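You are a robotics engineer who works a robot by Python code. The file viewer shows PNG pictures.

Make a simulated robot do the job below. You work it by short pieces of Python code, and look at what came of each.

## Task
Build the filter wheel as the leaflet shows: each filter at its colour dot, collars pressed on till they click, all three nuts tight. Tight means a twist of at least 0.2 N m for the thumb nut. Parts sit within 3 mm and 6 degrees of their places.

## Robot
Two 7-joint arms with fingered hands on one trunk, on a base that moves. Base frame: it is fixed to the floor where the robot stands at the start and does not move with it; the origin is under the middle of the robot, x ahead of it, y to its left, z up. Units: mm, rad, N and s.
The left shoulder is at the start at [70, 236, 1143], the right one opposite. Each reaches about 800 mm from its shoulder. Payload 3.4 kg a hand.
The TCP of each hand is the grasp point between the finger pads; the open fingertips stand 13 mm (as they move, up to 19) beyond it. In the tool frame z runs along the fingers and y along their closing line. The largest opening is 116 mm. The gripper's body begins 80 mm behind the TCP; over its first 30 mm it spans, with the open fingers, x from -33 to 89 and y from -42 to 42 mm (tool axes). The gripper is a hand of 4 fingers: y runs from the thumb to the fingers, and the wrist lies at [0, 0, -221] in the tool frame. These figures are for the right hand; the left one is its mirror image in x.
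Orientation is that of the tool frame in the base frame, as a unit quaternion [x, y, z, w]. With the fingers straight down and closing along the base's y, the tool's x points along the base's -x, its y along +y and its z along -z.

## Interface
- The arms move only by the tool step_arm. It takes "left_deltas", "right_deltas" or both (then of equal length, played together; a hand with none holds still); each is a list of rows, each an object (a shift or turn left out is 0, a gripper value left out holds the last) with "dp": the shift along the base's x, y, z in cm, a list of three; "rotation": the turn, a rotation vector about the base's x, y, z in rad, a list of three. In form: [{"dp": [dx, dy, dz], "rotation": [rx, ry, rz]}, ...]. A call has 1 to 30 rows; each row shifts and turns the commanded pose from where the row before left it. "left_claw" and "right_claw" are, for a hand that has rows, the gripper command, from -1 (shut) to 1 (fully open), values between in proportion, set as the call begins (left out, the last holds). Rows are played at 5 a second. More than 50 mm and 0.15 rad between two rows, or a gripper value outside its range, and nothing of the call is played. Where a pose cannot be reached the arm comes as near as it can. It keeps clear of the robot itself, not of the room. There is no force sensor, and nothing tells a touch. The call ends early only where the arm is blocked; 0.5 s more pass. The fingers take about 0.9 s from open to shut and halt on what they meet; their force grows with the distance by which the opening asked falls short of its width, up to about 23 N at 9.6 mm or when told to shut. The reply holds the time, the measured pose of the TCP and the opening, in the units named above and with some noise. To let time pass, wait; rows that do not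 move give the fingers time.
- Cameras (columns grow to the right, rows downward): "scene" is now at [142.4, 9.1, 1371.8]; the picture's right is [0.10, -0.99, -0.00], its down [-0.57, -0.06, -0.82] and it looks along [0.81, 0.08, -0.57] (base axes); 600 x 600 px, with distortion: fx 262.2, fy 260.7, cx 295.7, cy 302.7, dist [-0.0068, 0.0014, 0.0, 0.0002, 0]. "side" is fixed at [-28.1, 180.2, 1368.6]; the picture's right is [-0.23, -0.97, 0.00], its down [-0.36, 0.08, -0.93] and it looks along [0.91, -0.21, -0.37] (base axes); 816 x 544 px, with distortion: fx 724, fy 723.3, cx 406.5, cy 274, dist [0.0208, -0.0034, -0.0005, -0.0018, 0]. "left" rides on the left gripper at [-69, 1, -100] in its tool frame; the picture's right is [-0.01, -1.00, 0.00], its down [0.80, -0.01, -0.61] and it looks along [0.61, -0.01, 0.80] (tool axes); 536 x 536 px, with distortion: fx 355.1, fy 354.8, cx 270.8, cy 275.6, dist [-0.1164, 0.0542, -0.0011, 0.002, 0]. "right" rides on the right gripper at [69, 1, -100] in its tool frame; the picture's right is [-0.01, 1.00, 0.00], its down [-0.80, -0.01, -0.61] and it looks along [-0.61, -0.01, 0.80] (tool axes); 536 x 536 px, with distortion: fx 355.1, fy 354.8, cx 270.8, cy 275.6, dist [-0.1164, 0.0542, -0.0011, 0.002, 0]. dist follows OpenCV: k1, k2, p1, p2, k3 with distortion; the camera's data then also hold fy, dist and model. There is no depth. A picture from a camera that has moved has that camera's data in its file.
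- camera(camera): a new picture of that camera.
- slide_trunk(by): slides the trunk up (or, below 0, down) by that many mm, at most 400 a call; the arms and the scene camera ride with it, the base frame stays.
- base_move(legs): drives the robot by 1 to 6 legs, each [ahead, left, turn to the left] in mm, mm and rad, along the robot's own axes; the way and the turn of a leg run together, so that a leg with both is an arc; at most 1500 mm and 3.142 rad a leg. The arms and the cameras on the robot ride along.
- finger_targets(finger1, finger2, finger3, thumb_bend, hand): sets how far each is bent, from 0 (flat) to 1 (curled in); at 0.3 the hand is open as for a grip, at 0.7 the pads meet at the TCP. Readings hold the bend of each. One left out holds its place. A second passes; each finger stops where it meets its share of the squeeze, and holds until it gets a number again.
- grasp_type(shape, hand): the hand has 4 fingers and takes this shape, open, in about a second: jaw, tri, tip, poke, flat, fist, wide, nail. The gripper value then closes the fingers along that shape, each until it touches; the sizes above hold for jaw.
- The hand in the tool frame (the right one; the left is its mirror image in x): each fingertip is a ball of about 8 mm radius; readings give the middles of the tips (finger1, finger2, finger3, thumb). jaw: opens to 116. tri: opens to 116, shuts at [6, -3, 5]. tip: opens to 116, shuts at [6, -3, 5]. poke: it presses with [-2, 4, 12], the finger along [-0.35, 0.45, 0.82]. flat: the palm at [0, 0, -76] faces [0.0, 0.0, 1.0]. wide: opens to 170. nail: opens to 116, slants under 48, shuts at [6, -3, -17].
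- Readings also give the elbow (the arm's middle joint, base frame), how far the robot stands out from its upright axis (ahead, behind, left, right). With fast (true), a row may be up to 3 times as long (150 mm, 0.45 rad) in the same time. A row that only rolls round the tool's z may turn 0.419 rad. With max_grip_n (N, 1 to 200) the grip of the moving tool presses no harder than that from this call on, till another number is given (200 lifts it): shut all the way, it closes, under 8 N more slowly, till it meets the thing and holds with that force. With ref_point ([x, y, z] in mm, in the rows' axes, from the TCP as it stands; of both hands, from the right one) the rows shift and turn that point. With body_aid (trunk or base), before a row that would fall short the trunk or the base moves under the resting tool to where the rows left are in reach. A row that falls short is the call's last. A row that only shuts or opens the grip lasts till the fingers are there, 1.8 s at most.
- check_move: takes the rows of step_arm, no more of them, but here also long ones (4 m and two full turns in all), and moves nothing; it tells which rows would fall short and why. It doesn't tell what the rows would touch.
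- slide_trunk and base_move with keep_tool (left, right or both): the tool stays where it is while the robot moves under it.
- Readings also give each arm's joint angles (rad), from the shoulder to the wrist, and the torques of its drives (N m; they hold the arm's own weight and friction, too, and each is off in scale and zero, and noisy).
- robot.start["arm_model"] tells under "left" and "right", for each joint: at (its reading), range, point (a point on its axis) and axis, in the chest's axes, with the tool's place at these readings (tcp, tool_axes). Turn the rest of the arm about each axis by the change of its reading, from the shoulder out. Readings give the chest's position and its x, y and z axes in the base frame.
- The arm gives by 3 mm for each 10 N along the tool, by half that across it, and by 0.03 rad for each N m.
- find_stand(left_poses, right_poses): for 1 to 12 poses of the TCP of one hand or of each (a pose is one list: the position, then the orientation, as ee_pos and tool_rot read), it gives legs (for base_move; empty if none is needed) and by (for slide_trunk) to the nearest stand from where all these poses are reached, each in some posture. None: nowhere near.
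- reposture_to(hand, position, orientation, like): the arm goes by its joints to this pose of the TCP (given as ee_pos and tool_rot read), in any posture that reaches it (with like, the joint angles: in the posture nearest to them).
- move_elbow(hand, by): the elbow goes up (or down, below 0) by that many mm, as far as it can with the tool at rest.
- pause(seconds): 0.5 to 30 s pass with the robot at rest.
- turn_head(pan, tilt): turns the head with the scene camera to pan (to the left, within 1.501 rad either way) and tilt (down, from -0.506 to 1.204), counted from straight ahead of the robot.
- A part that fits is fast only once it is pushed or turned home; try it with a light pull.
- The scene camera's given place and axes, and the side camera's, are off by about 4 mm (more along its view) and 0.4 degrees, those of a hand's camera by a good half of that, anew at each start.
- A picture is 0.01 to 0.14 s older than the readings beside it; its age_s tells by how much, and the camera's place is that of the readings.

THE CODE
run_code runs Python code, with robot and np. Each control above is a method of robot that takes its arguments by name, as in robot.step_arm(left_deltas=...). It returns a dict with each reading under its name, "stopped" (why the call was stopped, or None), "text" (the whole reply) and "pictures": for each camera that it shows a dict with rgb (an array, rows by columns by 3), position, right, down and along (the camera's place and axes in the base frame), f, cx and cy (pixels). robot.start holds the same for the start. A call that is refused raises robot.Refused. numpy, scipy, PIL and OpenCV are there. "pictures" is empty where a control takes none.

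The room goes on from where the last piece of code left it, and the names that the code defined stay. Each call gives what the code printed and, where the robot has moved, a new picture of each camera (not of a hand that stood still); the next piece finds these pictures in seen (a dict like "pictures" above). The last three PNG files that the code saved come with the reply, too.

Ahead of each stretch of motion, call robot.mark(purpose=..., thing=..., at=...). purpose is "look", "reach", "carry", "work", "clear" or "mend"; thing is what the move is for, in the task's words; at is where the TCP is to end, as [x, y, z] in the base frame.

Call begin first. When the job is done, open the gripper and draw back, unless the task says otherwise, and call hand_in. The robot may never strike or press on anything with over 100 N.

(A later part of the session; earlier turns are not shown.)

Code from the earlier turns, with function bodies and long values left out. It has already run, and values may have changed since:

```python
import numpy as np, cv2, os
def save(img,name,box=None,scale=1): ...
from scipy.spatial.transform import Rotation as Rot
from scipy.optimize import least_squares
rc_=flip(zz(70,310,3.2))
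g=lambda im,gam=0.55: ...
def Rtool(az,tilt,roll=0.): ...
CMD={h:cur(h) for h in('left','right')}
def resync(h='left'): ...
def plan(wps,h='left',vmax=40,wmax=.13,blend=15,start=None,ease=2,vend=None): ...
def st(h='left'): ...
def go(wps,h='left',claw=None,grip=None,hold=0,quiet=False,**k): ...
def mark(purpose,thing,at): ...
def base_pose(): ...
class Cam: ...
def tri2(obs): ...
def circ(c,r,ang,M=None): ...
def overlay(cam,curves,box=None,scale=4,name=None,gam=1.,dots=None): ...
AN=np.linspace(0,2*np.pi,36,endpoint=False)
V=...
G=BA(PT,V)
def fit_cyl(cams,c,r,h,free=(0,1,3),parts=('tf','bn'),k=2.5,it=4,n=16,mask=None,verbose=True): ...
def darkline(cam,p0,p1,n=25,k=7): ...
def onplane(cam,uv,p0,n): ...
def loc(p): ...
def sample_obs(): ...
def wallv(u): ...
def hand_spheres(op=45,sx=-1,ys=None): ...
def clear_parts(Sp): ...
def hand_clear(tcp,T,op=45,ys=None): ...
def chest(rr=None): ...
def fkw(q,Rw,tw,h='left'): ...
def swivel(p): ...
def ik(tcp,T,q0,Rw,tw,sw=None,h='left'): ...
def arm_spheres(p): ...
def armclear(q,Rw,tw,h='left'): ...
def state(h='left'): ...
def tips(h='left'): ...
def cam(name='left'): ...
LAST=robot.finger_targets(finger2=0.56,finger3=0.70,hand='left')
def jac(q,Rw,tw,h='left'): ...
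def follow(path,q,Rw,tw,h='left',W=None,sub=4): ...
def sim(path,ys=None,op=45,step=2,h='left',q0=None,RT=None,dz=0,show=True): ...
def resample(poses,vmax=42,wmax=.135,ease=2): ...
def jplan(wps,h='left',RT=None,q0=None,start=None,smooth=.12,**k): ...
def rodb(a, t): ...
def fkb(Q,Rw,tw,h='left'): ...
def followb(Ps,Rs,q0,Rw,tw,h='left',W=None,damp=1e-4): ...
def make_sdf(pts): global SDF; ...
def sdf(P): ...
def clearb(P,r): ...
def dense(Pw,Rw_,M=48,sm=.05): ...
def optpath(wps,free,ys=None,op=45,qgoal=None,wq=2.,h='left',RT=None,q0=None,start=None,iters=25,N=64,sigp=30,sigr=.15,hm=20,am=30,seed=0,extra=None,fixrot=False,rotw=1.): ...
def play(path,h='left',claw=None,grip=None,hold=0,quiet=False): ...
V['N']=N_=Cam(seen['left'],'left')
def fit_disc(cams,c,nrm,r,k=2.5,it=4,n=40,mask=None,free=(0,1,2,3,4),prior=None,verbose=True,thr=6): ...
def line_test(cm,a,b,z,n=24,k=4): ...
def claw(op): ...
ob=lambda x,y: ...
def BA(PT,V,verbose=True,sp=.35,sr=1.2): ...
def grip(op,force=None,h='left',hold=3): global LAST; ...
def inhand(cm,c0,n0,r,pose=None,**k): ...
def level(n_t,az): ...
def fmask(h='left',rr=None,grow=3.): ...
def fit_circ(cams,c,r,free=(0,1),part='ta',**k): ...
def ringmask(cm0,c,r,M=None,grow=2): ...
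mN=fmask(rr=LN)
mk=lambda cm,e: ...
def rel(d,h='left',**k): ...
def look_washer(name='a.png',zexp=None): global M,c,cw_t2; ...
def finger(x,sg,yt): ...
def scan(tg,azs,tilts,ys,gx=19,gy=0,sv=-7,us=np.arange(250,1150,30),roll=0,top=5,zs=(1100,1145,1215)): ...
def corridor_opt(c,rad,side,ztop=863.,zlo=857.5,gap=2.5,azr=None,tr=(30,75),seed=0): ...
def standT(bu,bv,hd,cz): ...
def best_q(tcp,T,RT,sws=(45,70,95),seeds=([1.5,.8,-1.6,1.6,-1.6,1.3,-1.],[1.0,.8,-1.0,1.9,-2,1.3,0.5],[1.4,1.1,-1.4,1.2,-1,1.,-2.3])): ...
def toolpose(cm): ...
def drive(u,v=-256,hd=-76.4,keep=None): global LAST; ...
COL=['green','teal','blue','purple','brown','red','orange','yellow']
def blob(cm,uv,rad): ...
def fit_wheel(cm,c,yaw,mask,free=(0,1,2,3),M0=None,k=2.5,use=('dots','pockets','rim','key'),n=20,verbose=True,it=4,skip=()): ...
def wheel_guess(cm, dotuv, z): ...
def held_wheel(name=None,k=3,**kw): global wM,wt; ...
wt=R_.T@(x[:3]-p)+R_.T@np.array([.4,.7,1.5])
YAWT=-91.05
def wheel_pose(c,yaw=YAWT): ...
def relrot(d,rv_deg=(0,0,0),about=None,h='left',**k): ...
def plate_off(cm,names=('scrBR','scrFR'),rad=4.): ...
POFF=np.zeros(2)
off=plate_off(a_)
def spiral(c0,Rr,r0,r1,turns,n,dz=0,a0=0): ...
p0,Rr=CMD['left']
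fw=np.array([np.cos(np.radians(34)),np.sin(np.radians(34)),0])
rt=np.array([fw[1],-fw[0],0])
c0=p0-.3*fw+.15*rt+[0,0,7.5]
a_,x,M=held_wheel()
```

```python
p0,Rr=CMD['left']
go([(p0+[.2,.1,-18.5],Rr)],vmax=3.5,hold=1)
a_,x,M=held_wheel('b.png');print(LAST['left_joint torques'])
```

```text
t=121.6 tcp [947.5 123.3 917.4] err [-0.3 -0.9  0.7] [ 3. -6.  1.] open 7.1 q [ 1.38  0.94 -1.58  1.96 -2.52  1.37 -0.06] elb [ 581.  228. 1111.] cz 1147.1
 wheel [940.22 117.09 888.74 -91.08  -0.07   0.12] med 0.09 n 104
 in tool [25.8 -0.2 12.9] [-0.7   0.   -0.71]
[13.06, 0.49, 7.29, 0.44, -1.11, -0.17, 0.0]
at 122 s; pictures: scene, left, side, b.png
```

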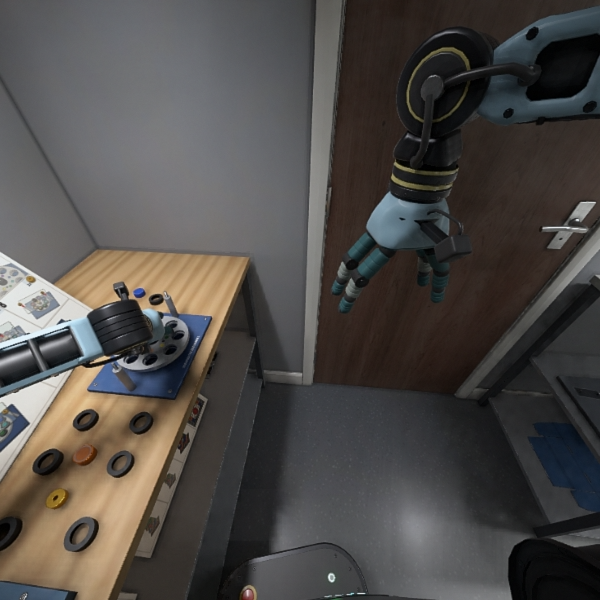

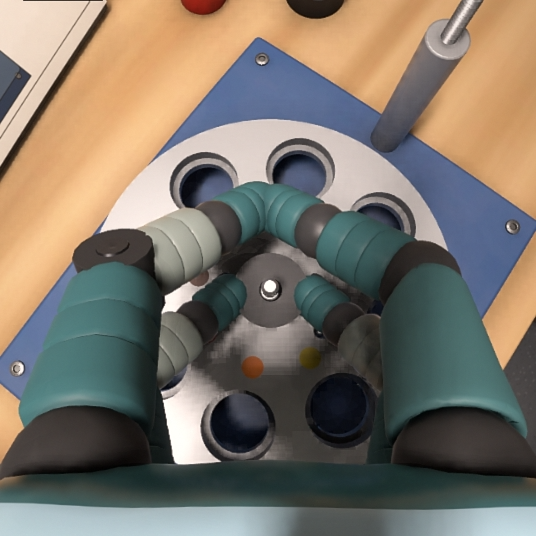

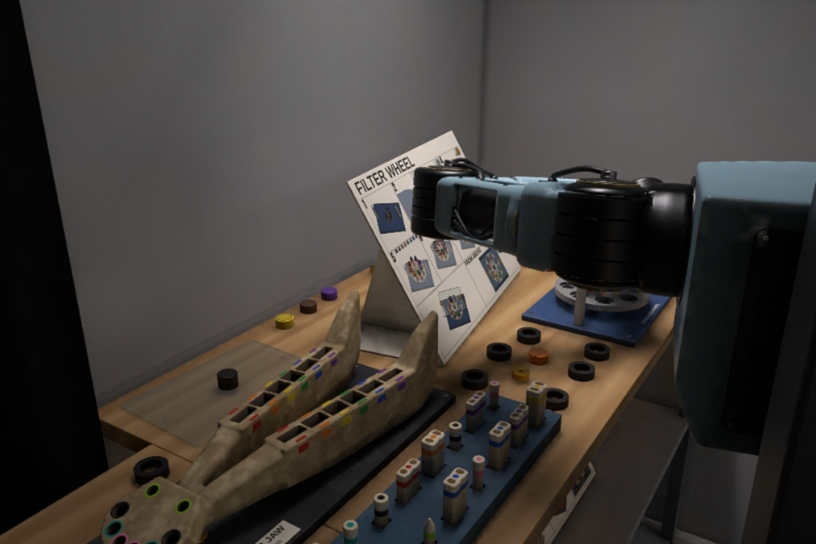

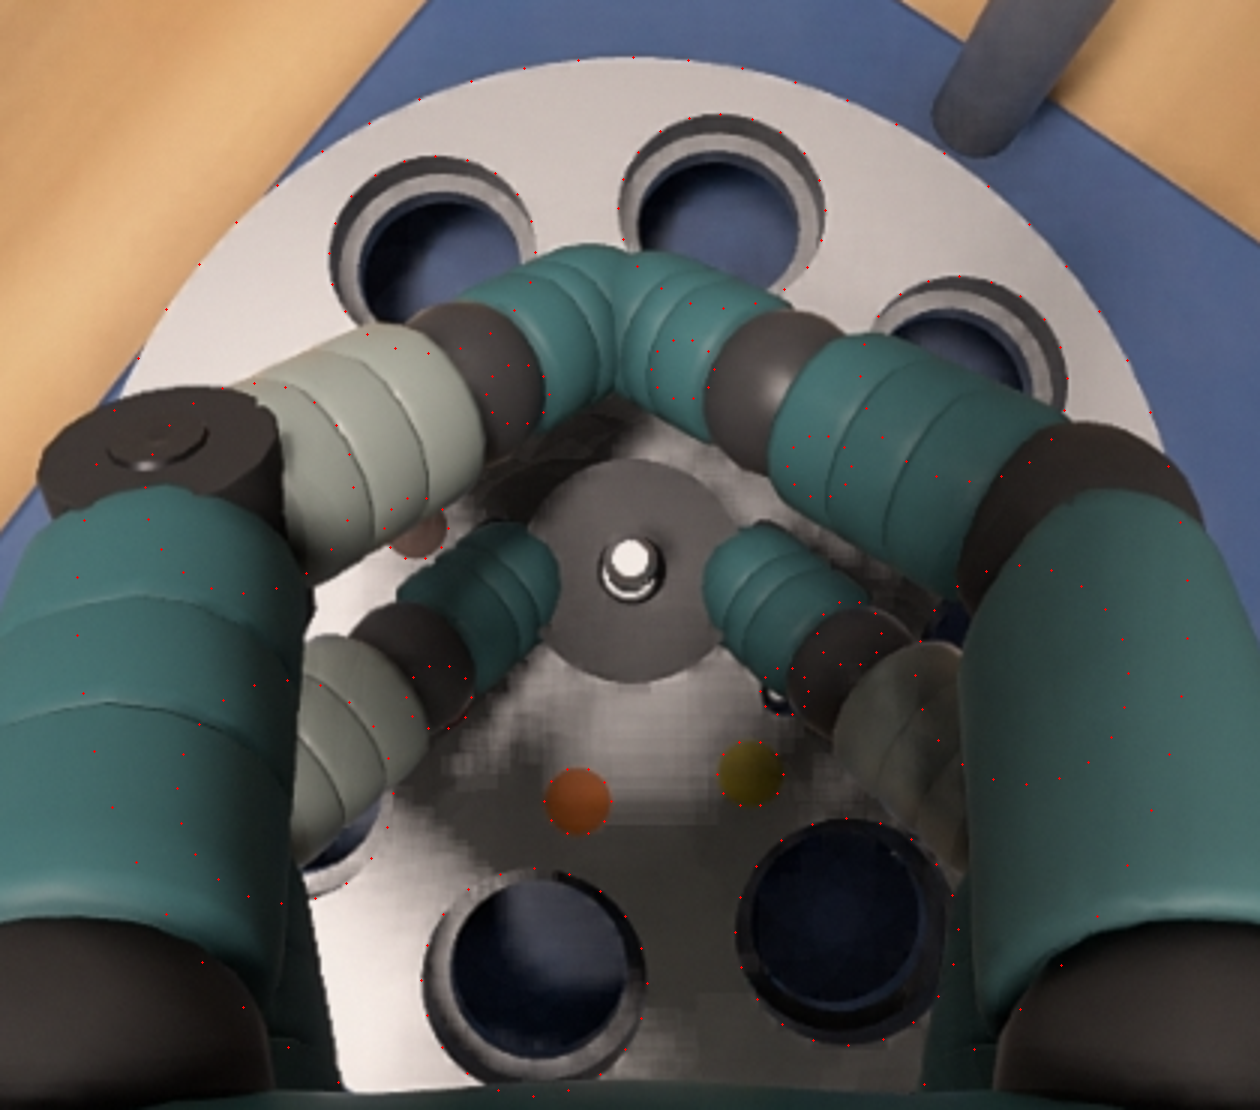

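```python
p0,Rr=CMD['left']
go([(p0+[0,0,-9],Rr)],vmax=3,hold=1)
a_,x,M=held_wheel();print(LAST['left_joint torques'])
```

```text
t=125.0 tcp [946.3 122.8 914.3] err [-1.5 -1.4  6.6] [ 3. -7.  2.] open 7.1 q [ 1.37  0.94 -1.58  1.95 -2.54  1.36 -0.05] elb [ 585.  224. 1108.] cz 1147.1
 wheel [940.26 117.82 887.77 -91.12  -0.    -0.07] med 0.1 n 112
 in tool [24.8 -0.1 12.1] [-0.71  0.   -0.71]
[6.2, -1.02, 2.29, 0.35, 1.1, -0.42, 0.01]
at 125 s; pictures: scene, left, side
```

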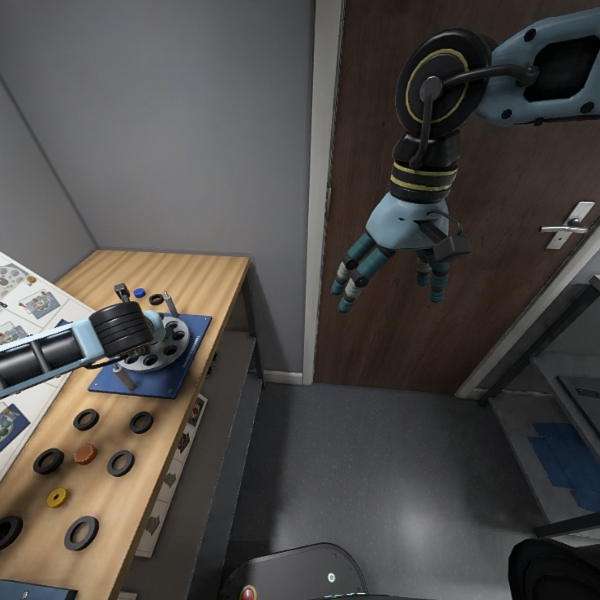

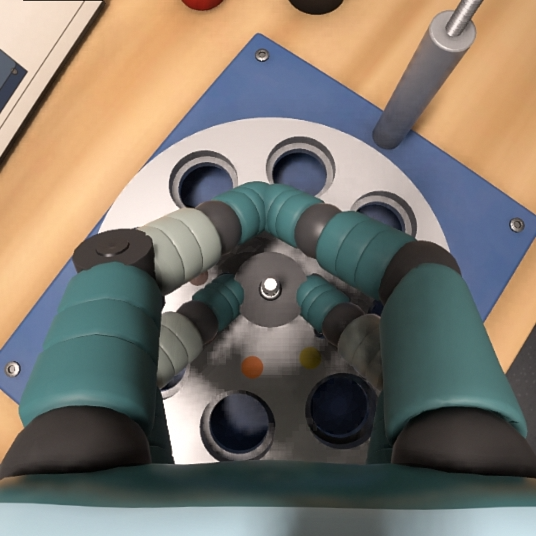

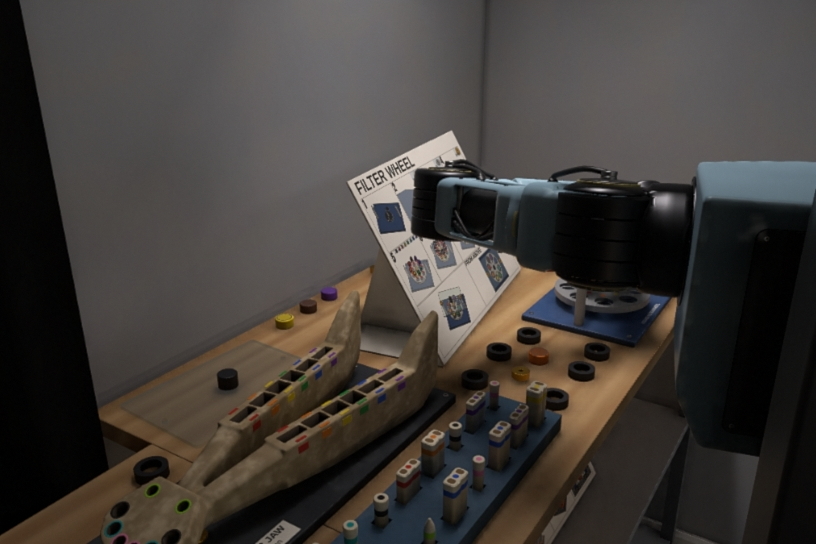

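```python
def pnp_shift(cm,pts):  # camera shift that best explains landmark pixels
    def res(d): return np.concatenate([cm.proj(np.array(P)+d)[0]-uv for P,uv in pts])
    s=least_squares(res,np.zeros(3));return s.x,np.abs(s.fun).max()
save(np.hstack([a_.rgb[35:75,242:282],a_.rgb[205:245,496:536],a_.rgb[349:389,0:40],a_.rgb[269:309,251:291]]),'a.png',None,9)
U_=a_;V['U']=a_
xs=[fit_circ([cm],[940.3,117.3,868],34,free=(0,1,2,3),k=2,mask=mk,n=40) for cm,mk in [(N_,mN)]]
S4=Cam(seen['side'],'side')
overlay(V['SN'],[circ([*G['axle'][:2],z],34,AN) for z in (867.3,861)],(570,280,640,320),16,'b.png',gam=.6)
overlay(V['A'],[circ([*G['axle'][:2],z],34,AN) for z in (867.3,861)]+[np.array([G['scrBL'],G['scrFL'],G['axle'],G['pin']])],(560,260,650,345),12,'c.png',gam=.6)
```

```text
fit [1149.45  399.87 -137.27  169.97    0.  ] med 0.11 n 47
at 125 s; pictures: a.png, b.png, c.png
```

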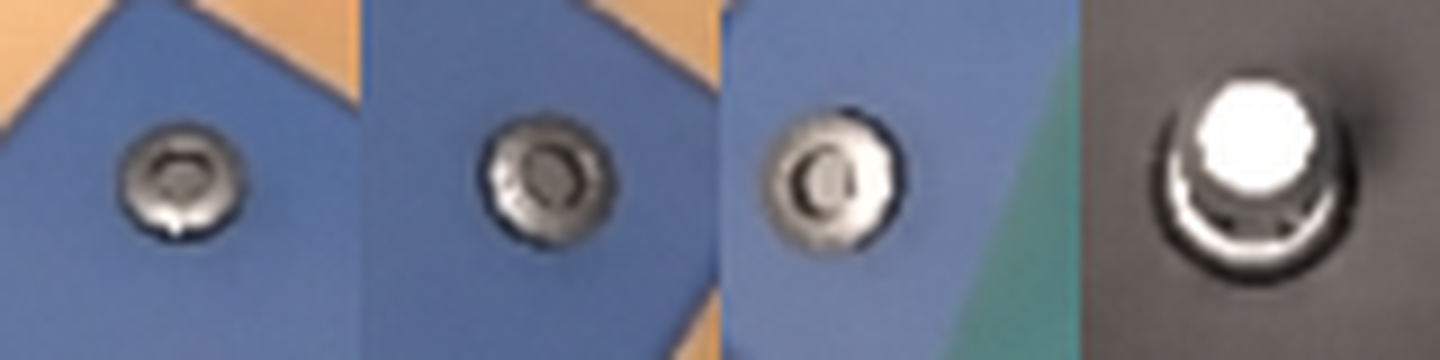

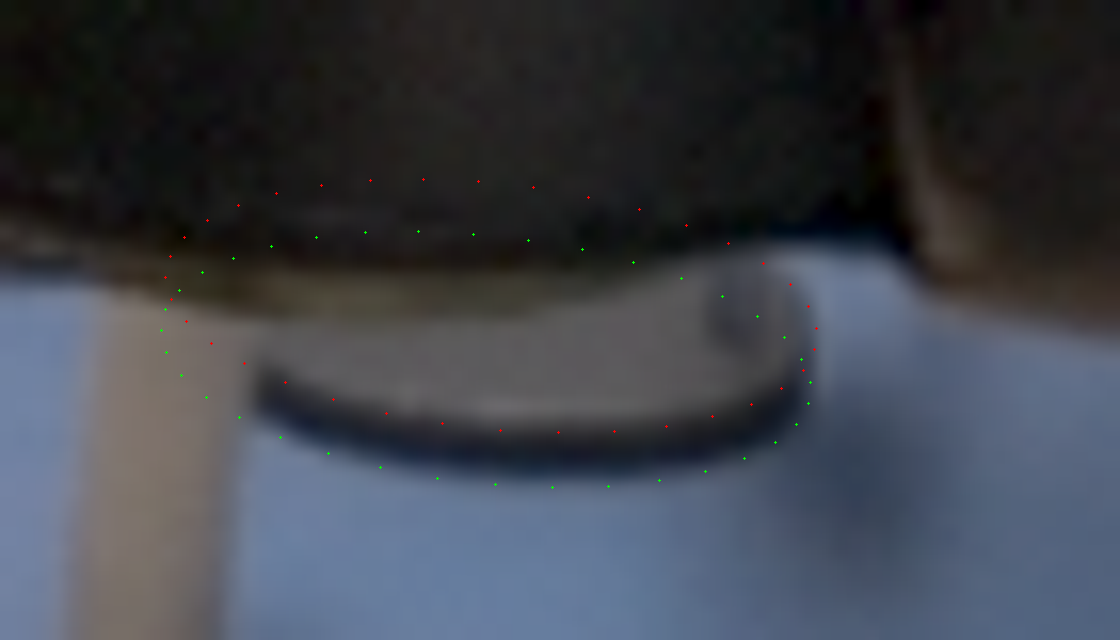

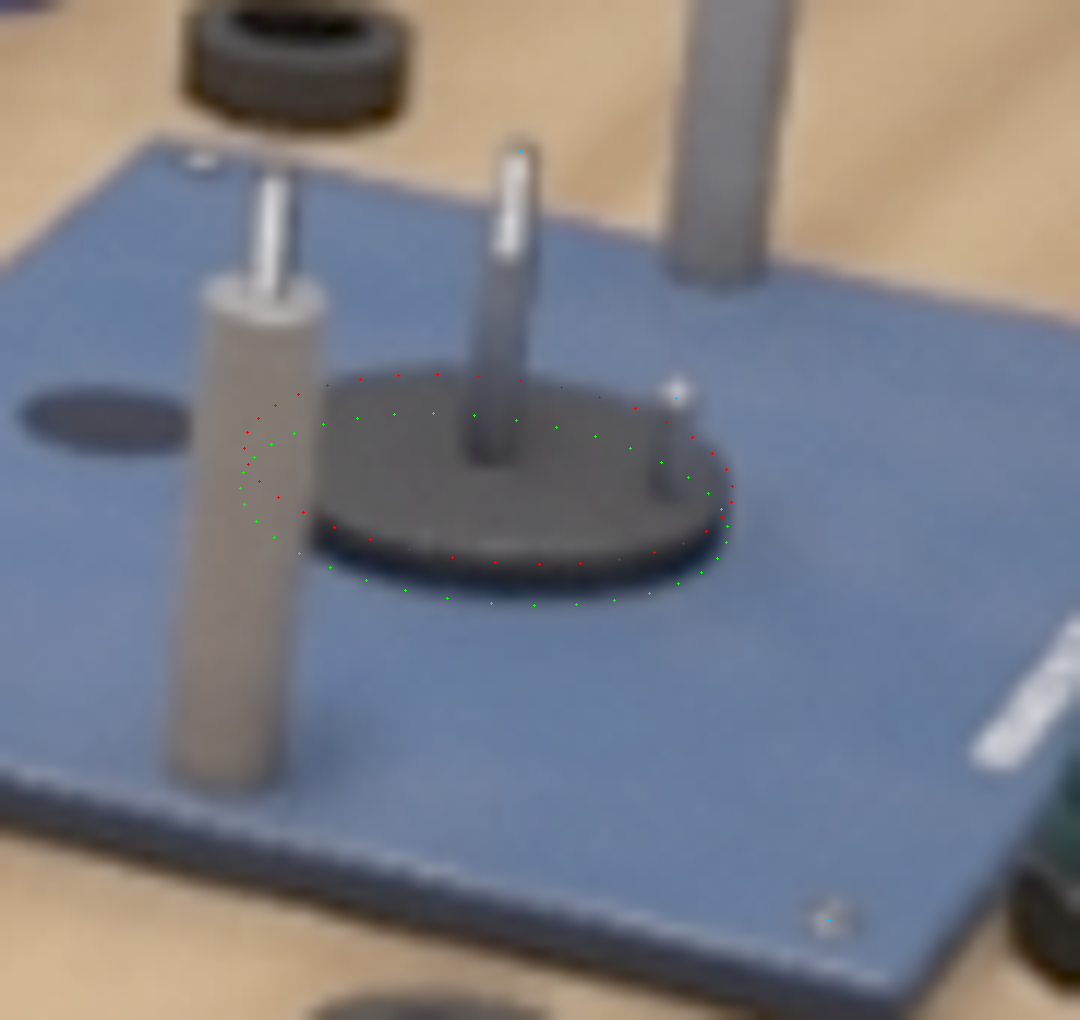

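```python
p0,Rr=CMD['left']
mark('clear','wheel',p0+[0,0,135])
go([(p0+[0,0,5],Rr)],vmax=5,claw=claw(40),hold=4);print(LAST['left_fingertips'])
if min(abs(t[1]) for t in LAST['left_fingertips'])>24:
    LAST=robot.slide_trunk(by=130);resync();resync('right');st()
```

```text
t=126.6 tcp [946.8 122.6 915.2] err [-1.  -1.6  2.5] [ 1. -5.  3.] open 40.5 q [ 1.4   0.94 -1.61  1.96 -2.52  1.36 -0.04] elb [ 584.  225. 1117.] cz 1146.2
[[-19.4, 27.9, 5.5], [19.2, 29.3, 4.9], [19.6, -29.0, 4.9], [-19.0, -28.2, 4.7]]
t=128.8 tcp [ 947.   121.6 1043.9] err [0. 0. 0.] [0. 0. 0.] open 40.0 q [ 1.4   0.94 -1.61  1.96 -2.52  1.36 -0.04] elb [ 584.  228. 1245.] cz 1277.3
at 129 s; pictures: scene, right, left, side
```

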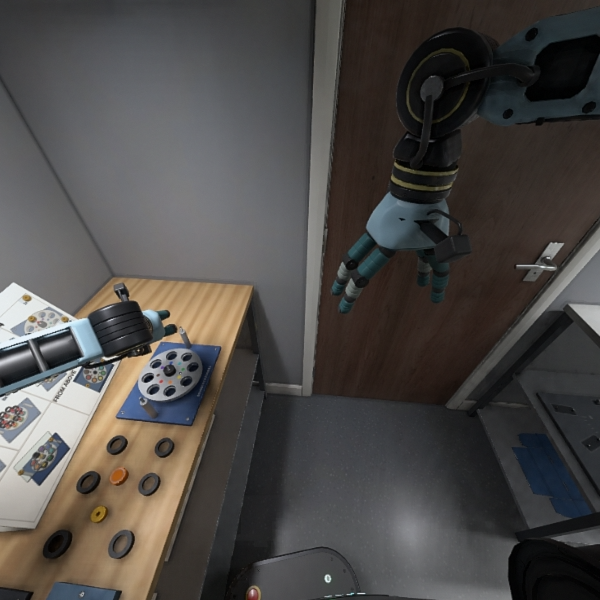

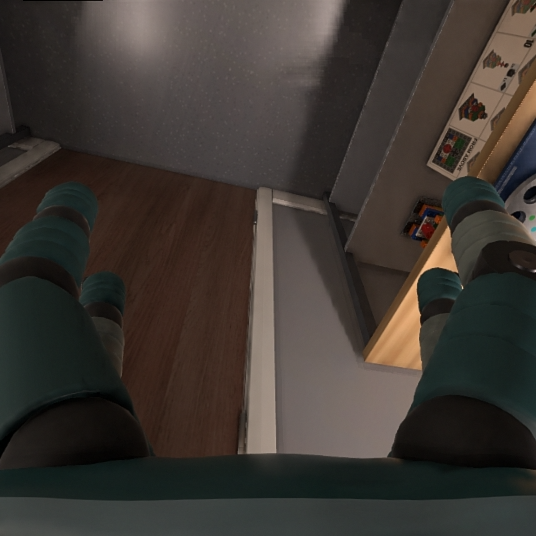

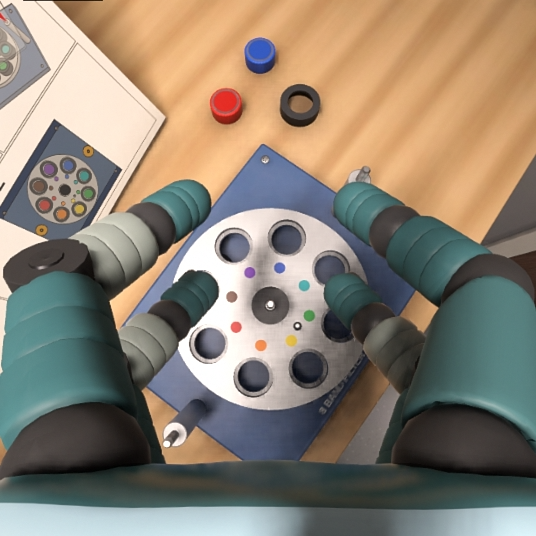

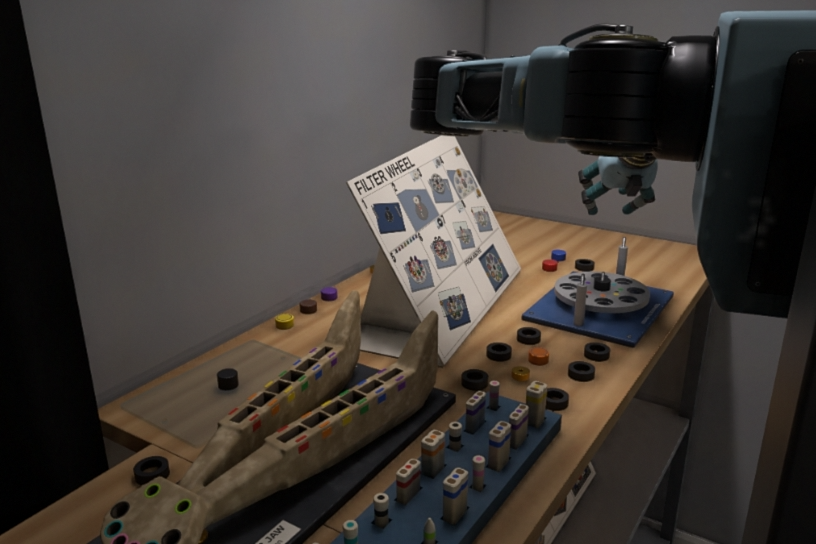

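```python
V['W']=W5=Cam(seen['left'],'left');xw,M,_=fit_wheel(W5,[940.4,117.3,886.6],-91.05,fmask(),k=4)
WC=np.array([940.4,117.3,886.8])
def pocket(n,z=None):
    a=np.radians(YAWT+22.5+45*COL.index(n));return np.array([WC[0]+56*np.cos(a),WC[1]+56*np.sin(a),WC[2] if z is None else z])
for n in COL: print(n,pocket(n).round(1),round((YAWT+22.5+45*COL.index(n)+180)%360-180,1))
COLL={}
for i,uv in enumerate([(140,118),(367,105),(542,146),(94,411),(343,433),(539,433)]):
    c0=V['D'].onz(rc_(*uv),860);x=fit_circ([V['D']],c0,19.5,part='tf',free=(0,1,3));COLL[i]=x[:3]
x=fit_cyl([N_,W5,V['A']],G['collarR'],19.5,11,free=(0,1,2,3,4));COLL['R']=x[:3]
x=fit_circ([N_,W5],x[:3],12,free=(2,3),part='tn')
COLL['L']=tri2([(V['A'],(151,464)),(V['B'],(213,331))])[0];print(COLL['L'],V['A'].onz((151,464),860),V['B'].onz((213,331),860))
save(N_.rgb,'a.png',(290,78,350,135),14)
```

```text
wheel [939.6  117.68 887.8  -91.05   0.     0.  ] med 0.13 n 247
green [960.9  65.2 886.8] -68.5
teal [991.7  94.9 886.8] -23.6
blue [992.5 137.8 886.8] 21.4
purple [962.8 168.6 886.8] 66.4
brown [919.9 169.4 886.8] 111.4
red [889.1 139.7 886.8] 156.4
orange [888.3  96.8 886.8] -158.6
yellow [918.   66.  886.8] -113.6
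 fit [597.3  187.19 860.    19.02   0.  ] med 0.09 n 16
 fit [691.51 193.76 860.    19.09   0.  ] med 0.07 n 16
 fit [765.27 176.66 860.    19.05   0.  ] med 0.07 n 16
 fit [606.74  72.38 860.    19.01   0.  ] med 0.08 n 16
 fit [698.78  66.94 860.    19.09   0.  ] med 0.14 n 16
 fit [768.87  67.35 860.    19.02   0.  ] med 0.04 n 16
 fit [1113.61  205.02  861.1    19.16   11.95] med 0.2 n 96
 fit [1113.61  205.02  861.45   11.85    0.  ] med 0.18 n 31
[227.29 411.21 857.9 ] [226.05 409.97 860.  ] [226.28 407.39 860.  ]
at 129 s; pictures: a.png
```

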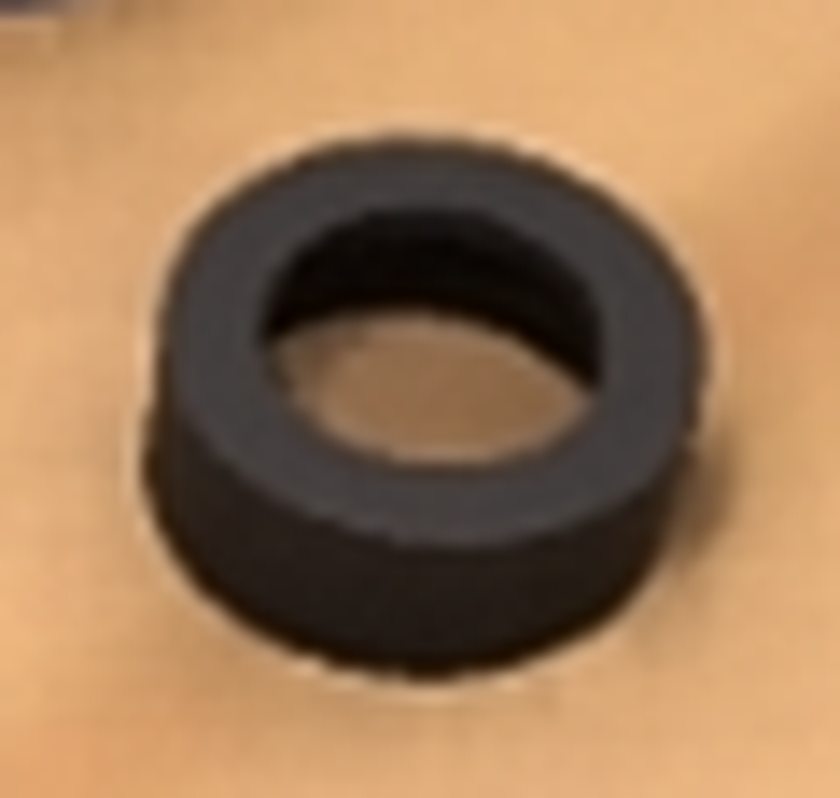

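```python
gC=np.array([-19,0,5.])
NUT=np.array([644.6,135.6,859.3]);Tn=Rtool(180,0)
path=plan([((800,130,1010),Rtool(100,15)),(NUT+[6,0,45]-Tn@gC,Tn)],blend=40,wmax=.145);print(len(path));q1_=sim(path,op=36,step=3)
Tn2=Rtool(235,0)
p2=plan([(NUT-Tn@gC,Tn),(NUT+[5,0,110]-Tn@gC,Tn),(np.r_[WC[:2],975]-Tn2@gC,Tn2),(np.r_[WC[:2],912]-Tn2@gC,Tn2)],start=path[-1]);sim(p2,op=10,step=2,q0=q1_)
```

```text
22
0 [ 947.  122. 1044.] e 0.0 [ 1.4   0.94 -1.61  1.96 -2.52  1.36 -0.04] sw 90 arm 149 {'obs': 106, 'wall': 416, 'table': 187}
3 [ 911.  124. 1036.] e 0.1 [ 1.38  0.93 -1.56  1.98 -2.39  1.54  0.18] sw 92 arm 148 {'obs': 76, 'wall': 422, 'table': 180}
6 [ 862.  126. 1024.] e 0.1 [ 1.34  0.95 -1.48  1.98 -2.19  1.69  0.47] sw 94 arm 144 {'obs': 51, 'wall': 416, 'table': 173}
9 [ 814.  129. 1013.] e 0.1 [ 1.29  1.03 -1.41  1.98 -1.98  1.75  0.75] sw 95 arm 138 {'obs': 46, 'wall': 393, 'table': 169}
12 [773. 131. 989.] e 0.0 [ 1.2   1.15 -1.38  2.04 -1.89  1.69  1.11] sw 94 arm 137 {'obs': 33, 'wall': 387, 'table': 147}
15 [736. 133. 960.] e 0.0 [ 1.1   1.29 -1.38  2.13 -1.88  1.54  1.48] sw 90 arm 150 {'obs': 58, 'wall': 396, 'table': 119}
18 [698. 134. 931.] e 0.1 [ 1.    1.44 -1.42  2.22 -1.9   1.35  1.85] sw 85 arm 165 {'obs': 98, 'wall': 389, 'table': 92}
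21 [670. 136. 909.] e 0.0 [ 0.93  1.56 -1.47  2.27 -1.95  1.17  2.12] sw 79 arm 150 {'obs': 71, 'wall': 389, 'table': 73}
0 [670. 136. 909.] e 0.0 [ 0.93  1.56 -1.47  2.27 -1.95  1.17  2.12] sw 79 arm 150 {'obs': 71, 'wall': 398, 'table': 71}
2 [664. 136. 873.] e 0.1 [ 0.87  1.51 -1.53  2.21 -2.03  1.09  2.14] sw 77 arm 123 {'obs': 50, 'wall': 399, 'table': 34}
4 [667. 136. 943.] e 0.2 [ 0.98  1.62 -1.42  2.34 -1.87  1.24  2.1 ] sw 80 arm 174 {'obs': 83, 'wall': 399, 'table': 104}
6 [711. 135. 975.] e 0.2 [ 1.06  1.5  -1.33  2.24 -1.77  1.39  2.23] sw 87 arm 175 {'obs': 93, 'wall': 396, 'table': 137}
8 [784. 134. 977.] e 0.2 [ 1.11  1.24 -1.3   1.98 -1.77  1.48  2.45] sw 93 arm 143 {'obs': 26, 'wall': 394, 'table': 138}
10 [857. 134. 978.] e 0.2 [ 1.17  0.98 -1.29  1.66 -1.79  1.54  2.62] sw 98 arm 132 {'obs': 17, 'wall': 395, 'table': 140}
12 [930. 133. 980.] e 0.3 [ 1.25  0.72 -1.29  1.27 -1.82  1.56  2.74] sw 102 arm 164 {'obs': 67, 'wall': 399, 'table': 141}
14 [951. 133. 931.] e 0.1 [ 1.2   0.59 -1.31  1.05 -1.86  1.46  2.73] sw 102 arm 177 {'obs': 34, 'wall': 401, 'table': 93}
15 [951. 133. 917.] e 0.0 [ 1.18  0.58 -1.32  1.02 -1.86  1.43  2.71] sw 101 arm 166 {'obs': 30, 'wall': 401, 'table': 79}
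at 129 s; pictures: none, as the robot has not moved
```

```python
mark('reach','thumb nut',NUT-Tn@gC)
play(path,claw=claw(34))
a_=cam();p,R_=toolpose(a_);m=fmask()
x=fit_circ([a_],[644.6,135.6,864.3],12,free=(0,1,3),part='tf',k=5,mask=m);x2=fit_circ([a_],x[:3],3.1,free=(0,1,3),k=3,mask=m)
print('offset',np.r_[x2[:2],859.3]-(p+R_@gC))
overlay(a_,[circ(x[:3],x[3],AN),circ(x2[:3],x2[3],AN)],(200,80,340,220),7,'a.png')
```

```text
t=133.5 tcp [669.4 137.1 908.6] err [-0.2  1.5 -0.7] [ 1. -2. -3.] open 32.9 q [ 0.85  1.56 -1.39  2.27 -1.95  1.17  2.12] elb [ 420.  256. 1257.] cz 1276.5
 fit [644.04 137.69 864.3   12.08   0.  ] med 0.31 n 15
 fit [643.99 137.31 864.3    3.81   0.  ] med 0.26 n 29
offset [ -7.31  -0.49 -44.63]
at 134 s; pictures: scene, left, side, a.png
```

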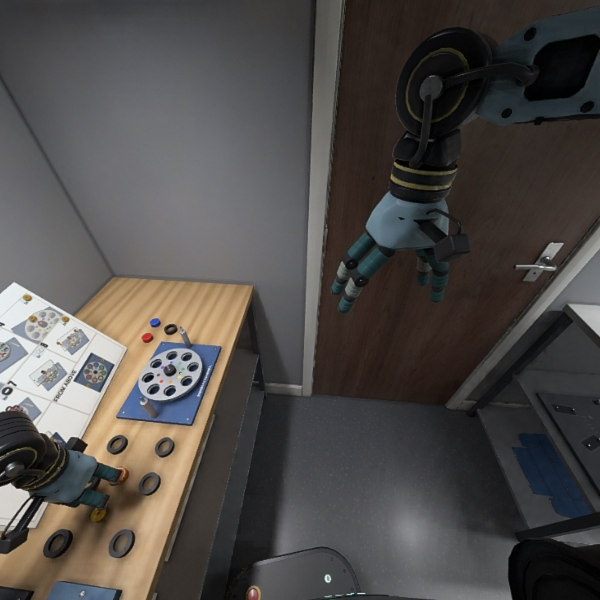

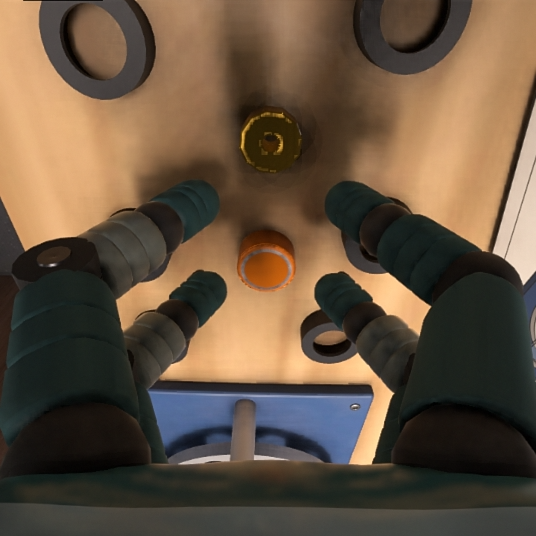

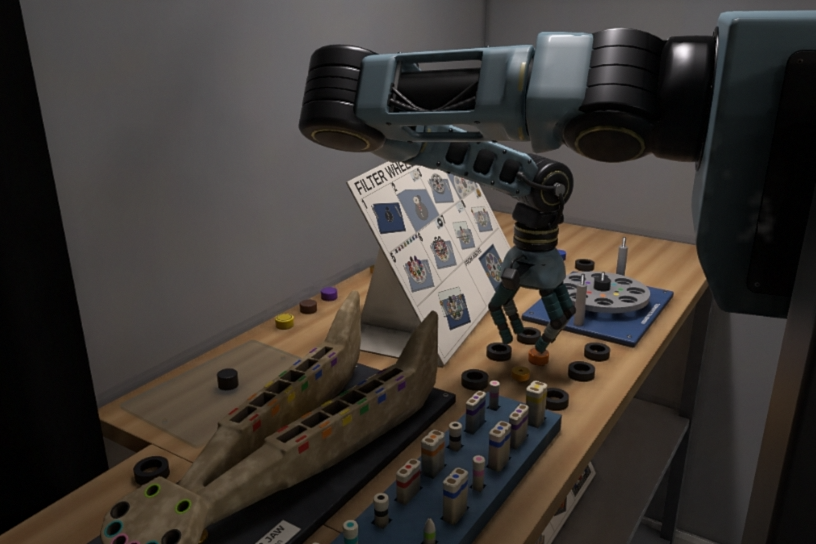

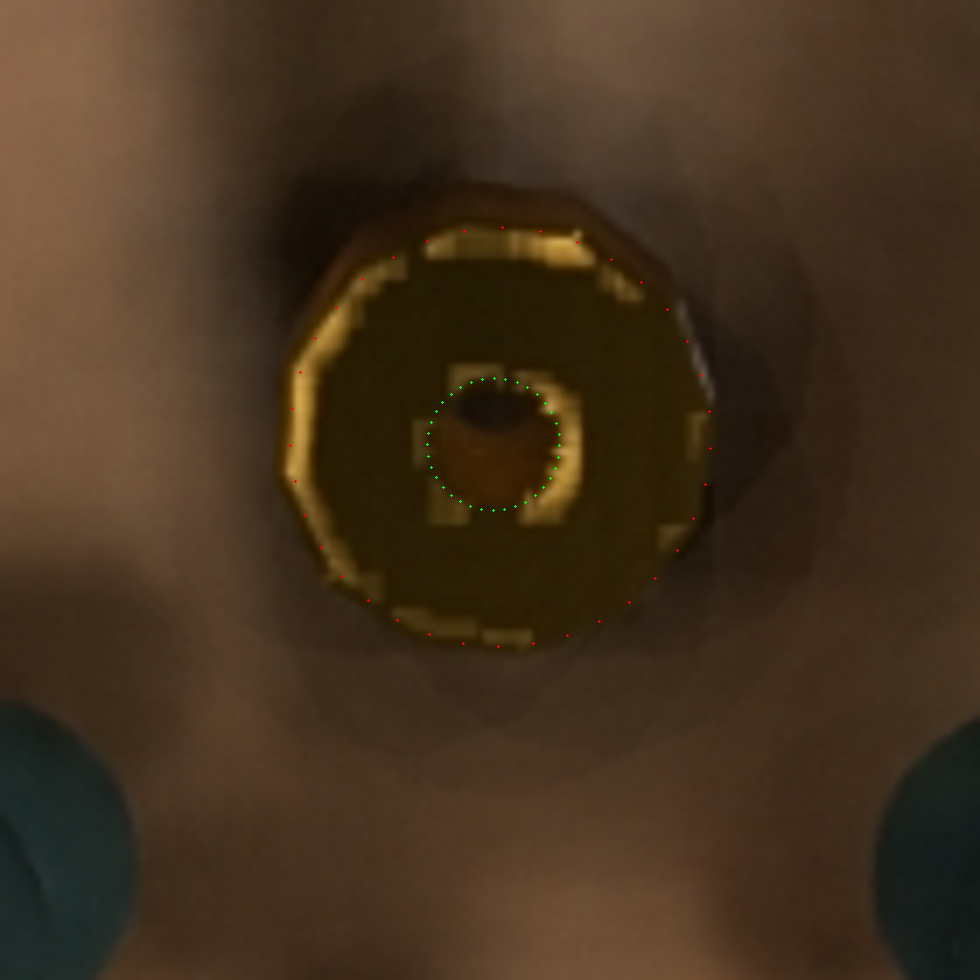

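```python
dd=np.r_[x[:2]*.5+x2[:2]*.5,859.6]-(p+R_@gC);p0=CMD['left'][0]
go([(p0+dd*[1,1,0]+[0,0,dd[2]+22],Tn),(p0+dd,Tn)],vmax=20,blend=8,hold=1)
def poly12(c,r,ph,M=None,n=5):
    an=ph+np.arange(13)*np.pi/6;Vx=circ([0,0,0],r,an);t=(np.arange(n)+.5)/n
    P=np.vstack([a+(b-a)*t[:,None] for a,b in zip(Vx[:-1],Vx[1:])]);return np.array(c)+(P if M is None else P@M.T)
a_=cam();p,R_=toolpose(a_);m=fmask();c0=p+R_@gC+[0,0,4.7]
x=fit_circ([a_],np.r_[c0[:2],864.3],12,free=(0,1),part='tf',k=5,mask=m);print('offset',x[:3]-c0)
overlay(a_,[circ(x[:3],12,AN),circ(x[:3],3.3,AN),circ(x[:3]-[0,0,10],12,AN)],(200,130,340,270),7,'a.png',gam=.7)
```

```text
t=135.0 tcp [661.7 137.3 864.9] err [-0.6  2.  -0.1] [-2. -1. -3.] open 32.9 q [ 0.77  1.49 -1.44  2.19 -2.05  1.07  2.14] elb [ 428.  258. 1244.] cz 1276.5
 fit [644.9  137.65 864.3   12.     0.  ] med 0.22 n 13
offset [ 1.19 -0.36 -2.09]
at 135 s; pictures: scene, left, side, a.png
```

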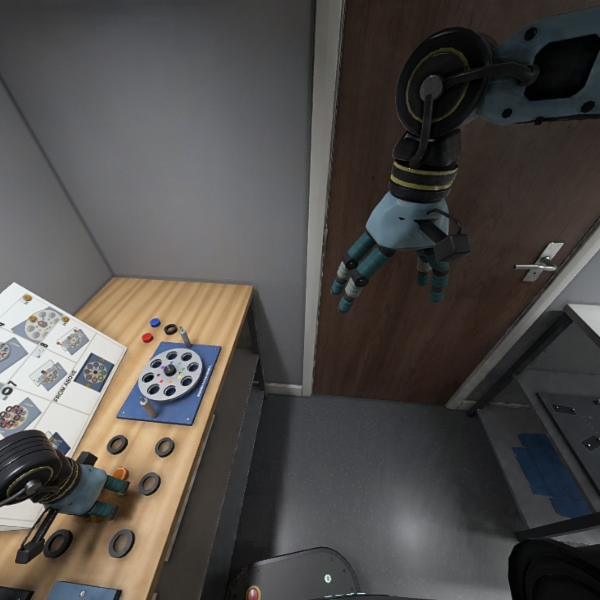

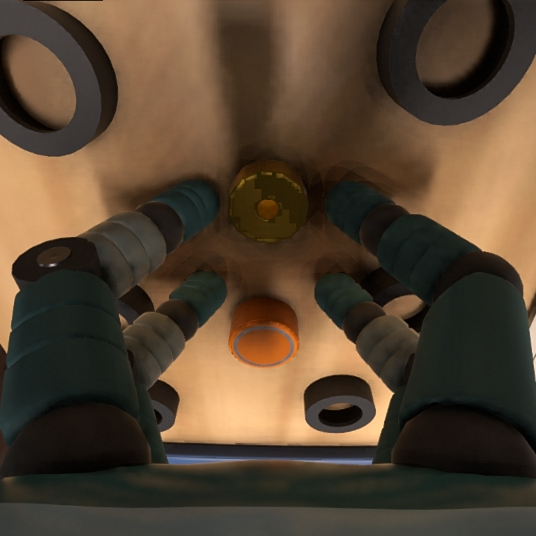

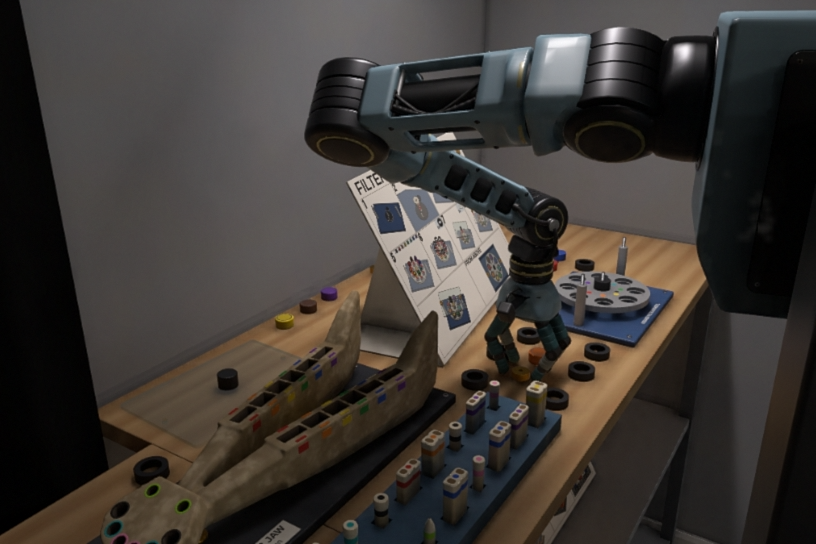

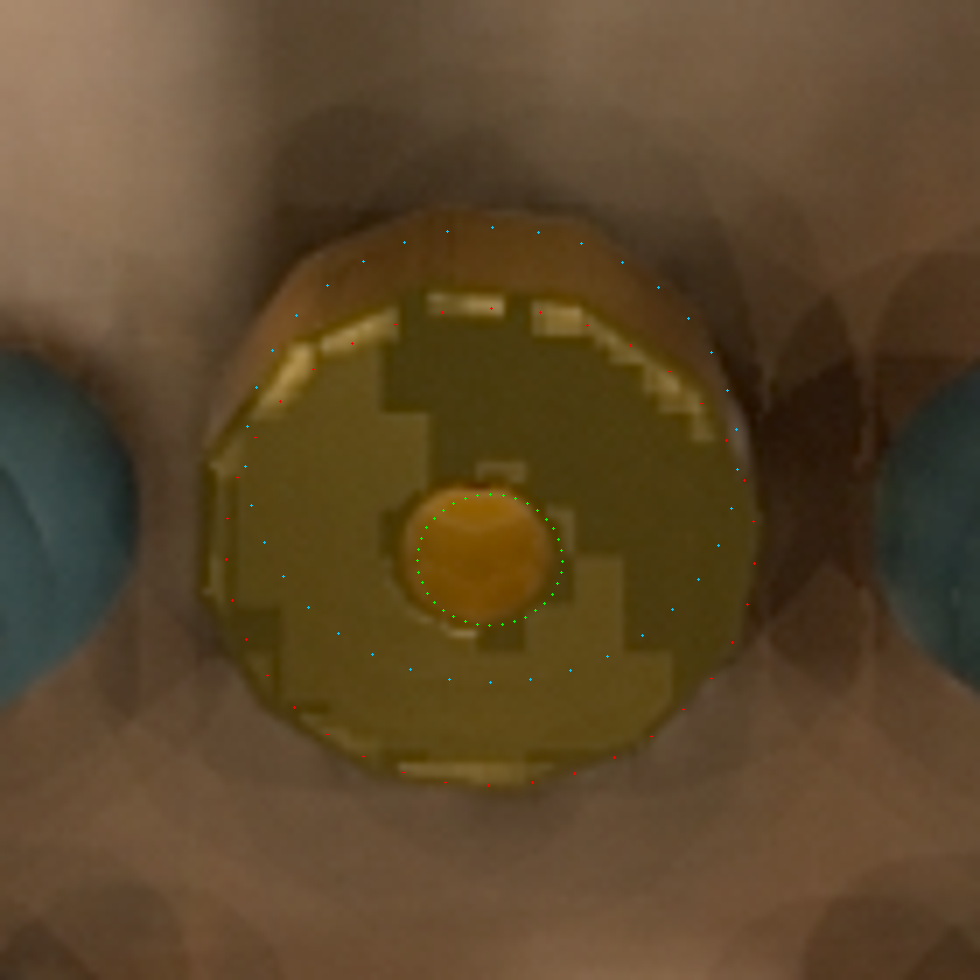

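```python
grip(0,10,hold=1)
mark('carry','thumb nut',np.r_[WC[:2],930]-Tn2@gC)
p0=CMD['left'][0];go([(p0+[0,0,25],Tn)],vmax=12);print(LAST['left_fingertips'])
a_=cam();save(g(a_.rgb,.7),'a.png',(200,130,340,270),7)
```

```text
t=136.2 tcp [661.6 137.5 864.8] err [-0.7  2.2 -0.2] [-2. -1. -3.] open 14.8 q [ 0.77  1.49 -1.44  2.19 -2.05  1.07  2.14] elb [ 428.  258. 1244.] cz 1276.5
[[-17.9, 21.2, 4.9], [18.4, 9.8, 5.3], [19.5, -9.7, 4.6], [-19.3, -18.3, 4.7]] [0.61, 0.69, 0.69, 0.63]
t=137.6 tcp [661.4 138.1 889.8] err [-0.9  2.8 -0.2] [-2. -1. -3.] open 13.8 q [ 0.8   1.54 -1.41  2.25 -2.    1.12  2.13] elb [ 417.  258. 1255.] cz 1276.5
[[-18.7, 18.8, 4.3], [19.2, 5.0, 3.5], [19.0, -5.7, 4.8], [-19.3, -15.5, 4.1]]
at 138 s; pictures: scene, left, side, a.png
```

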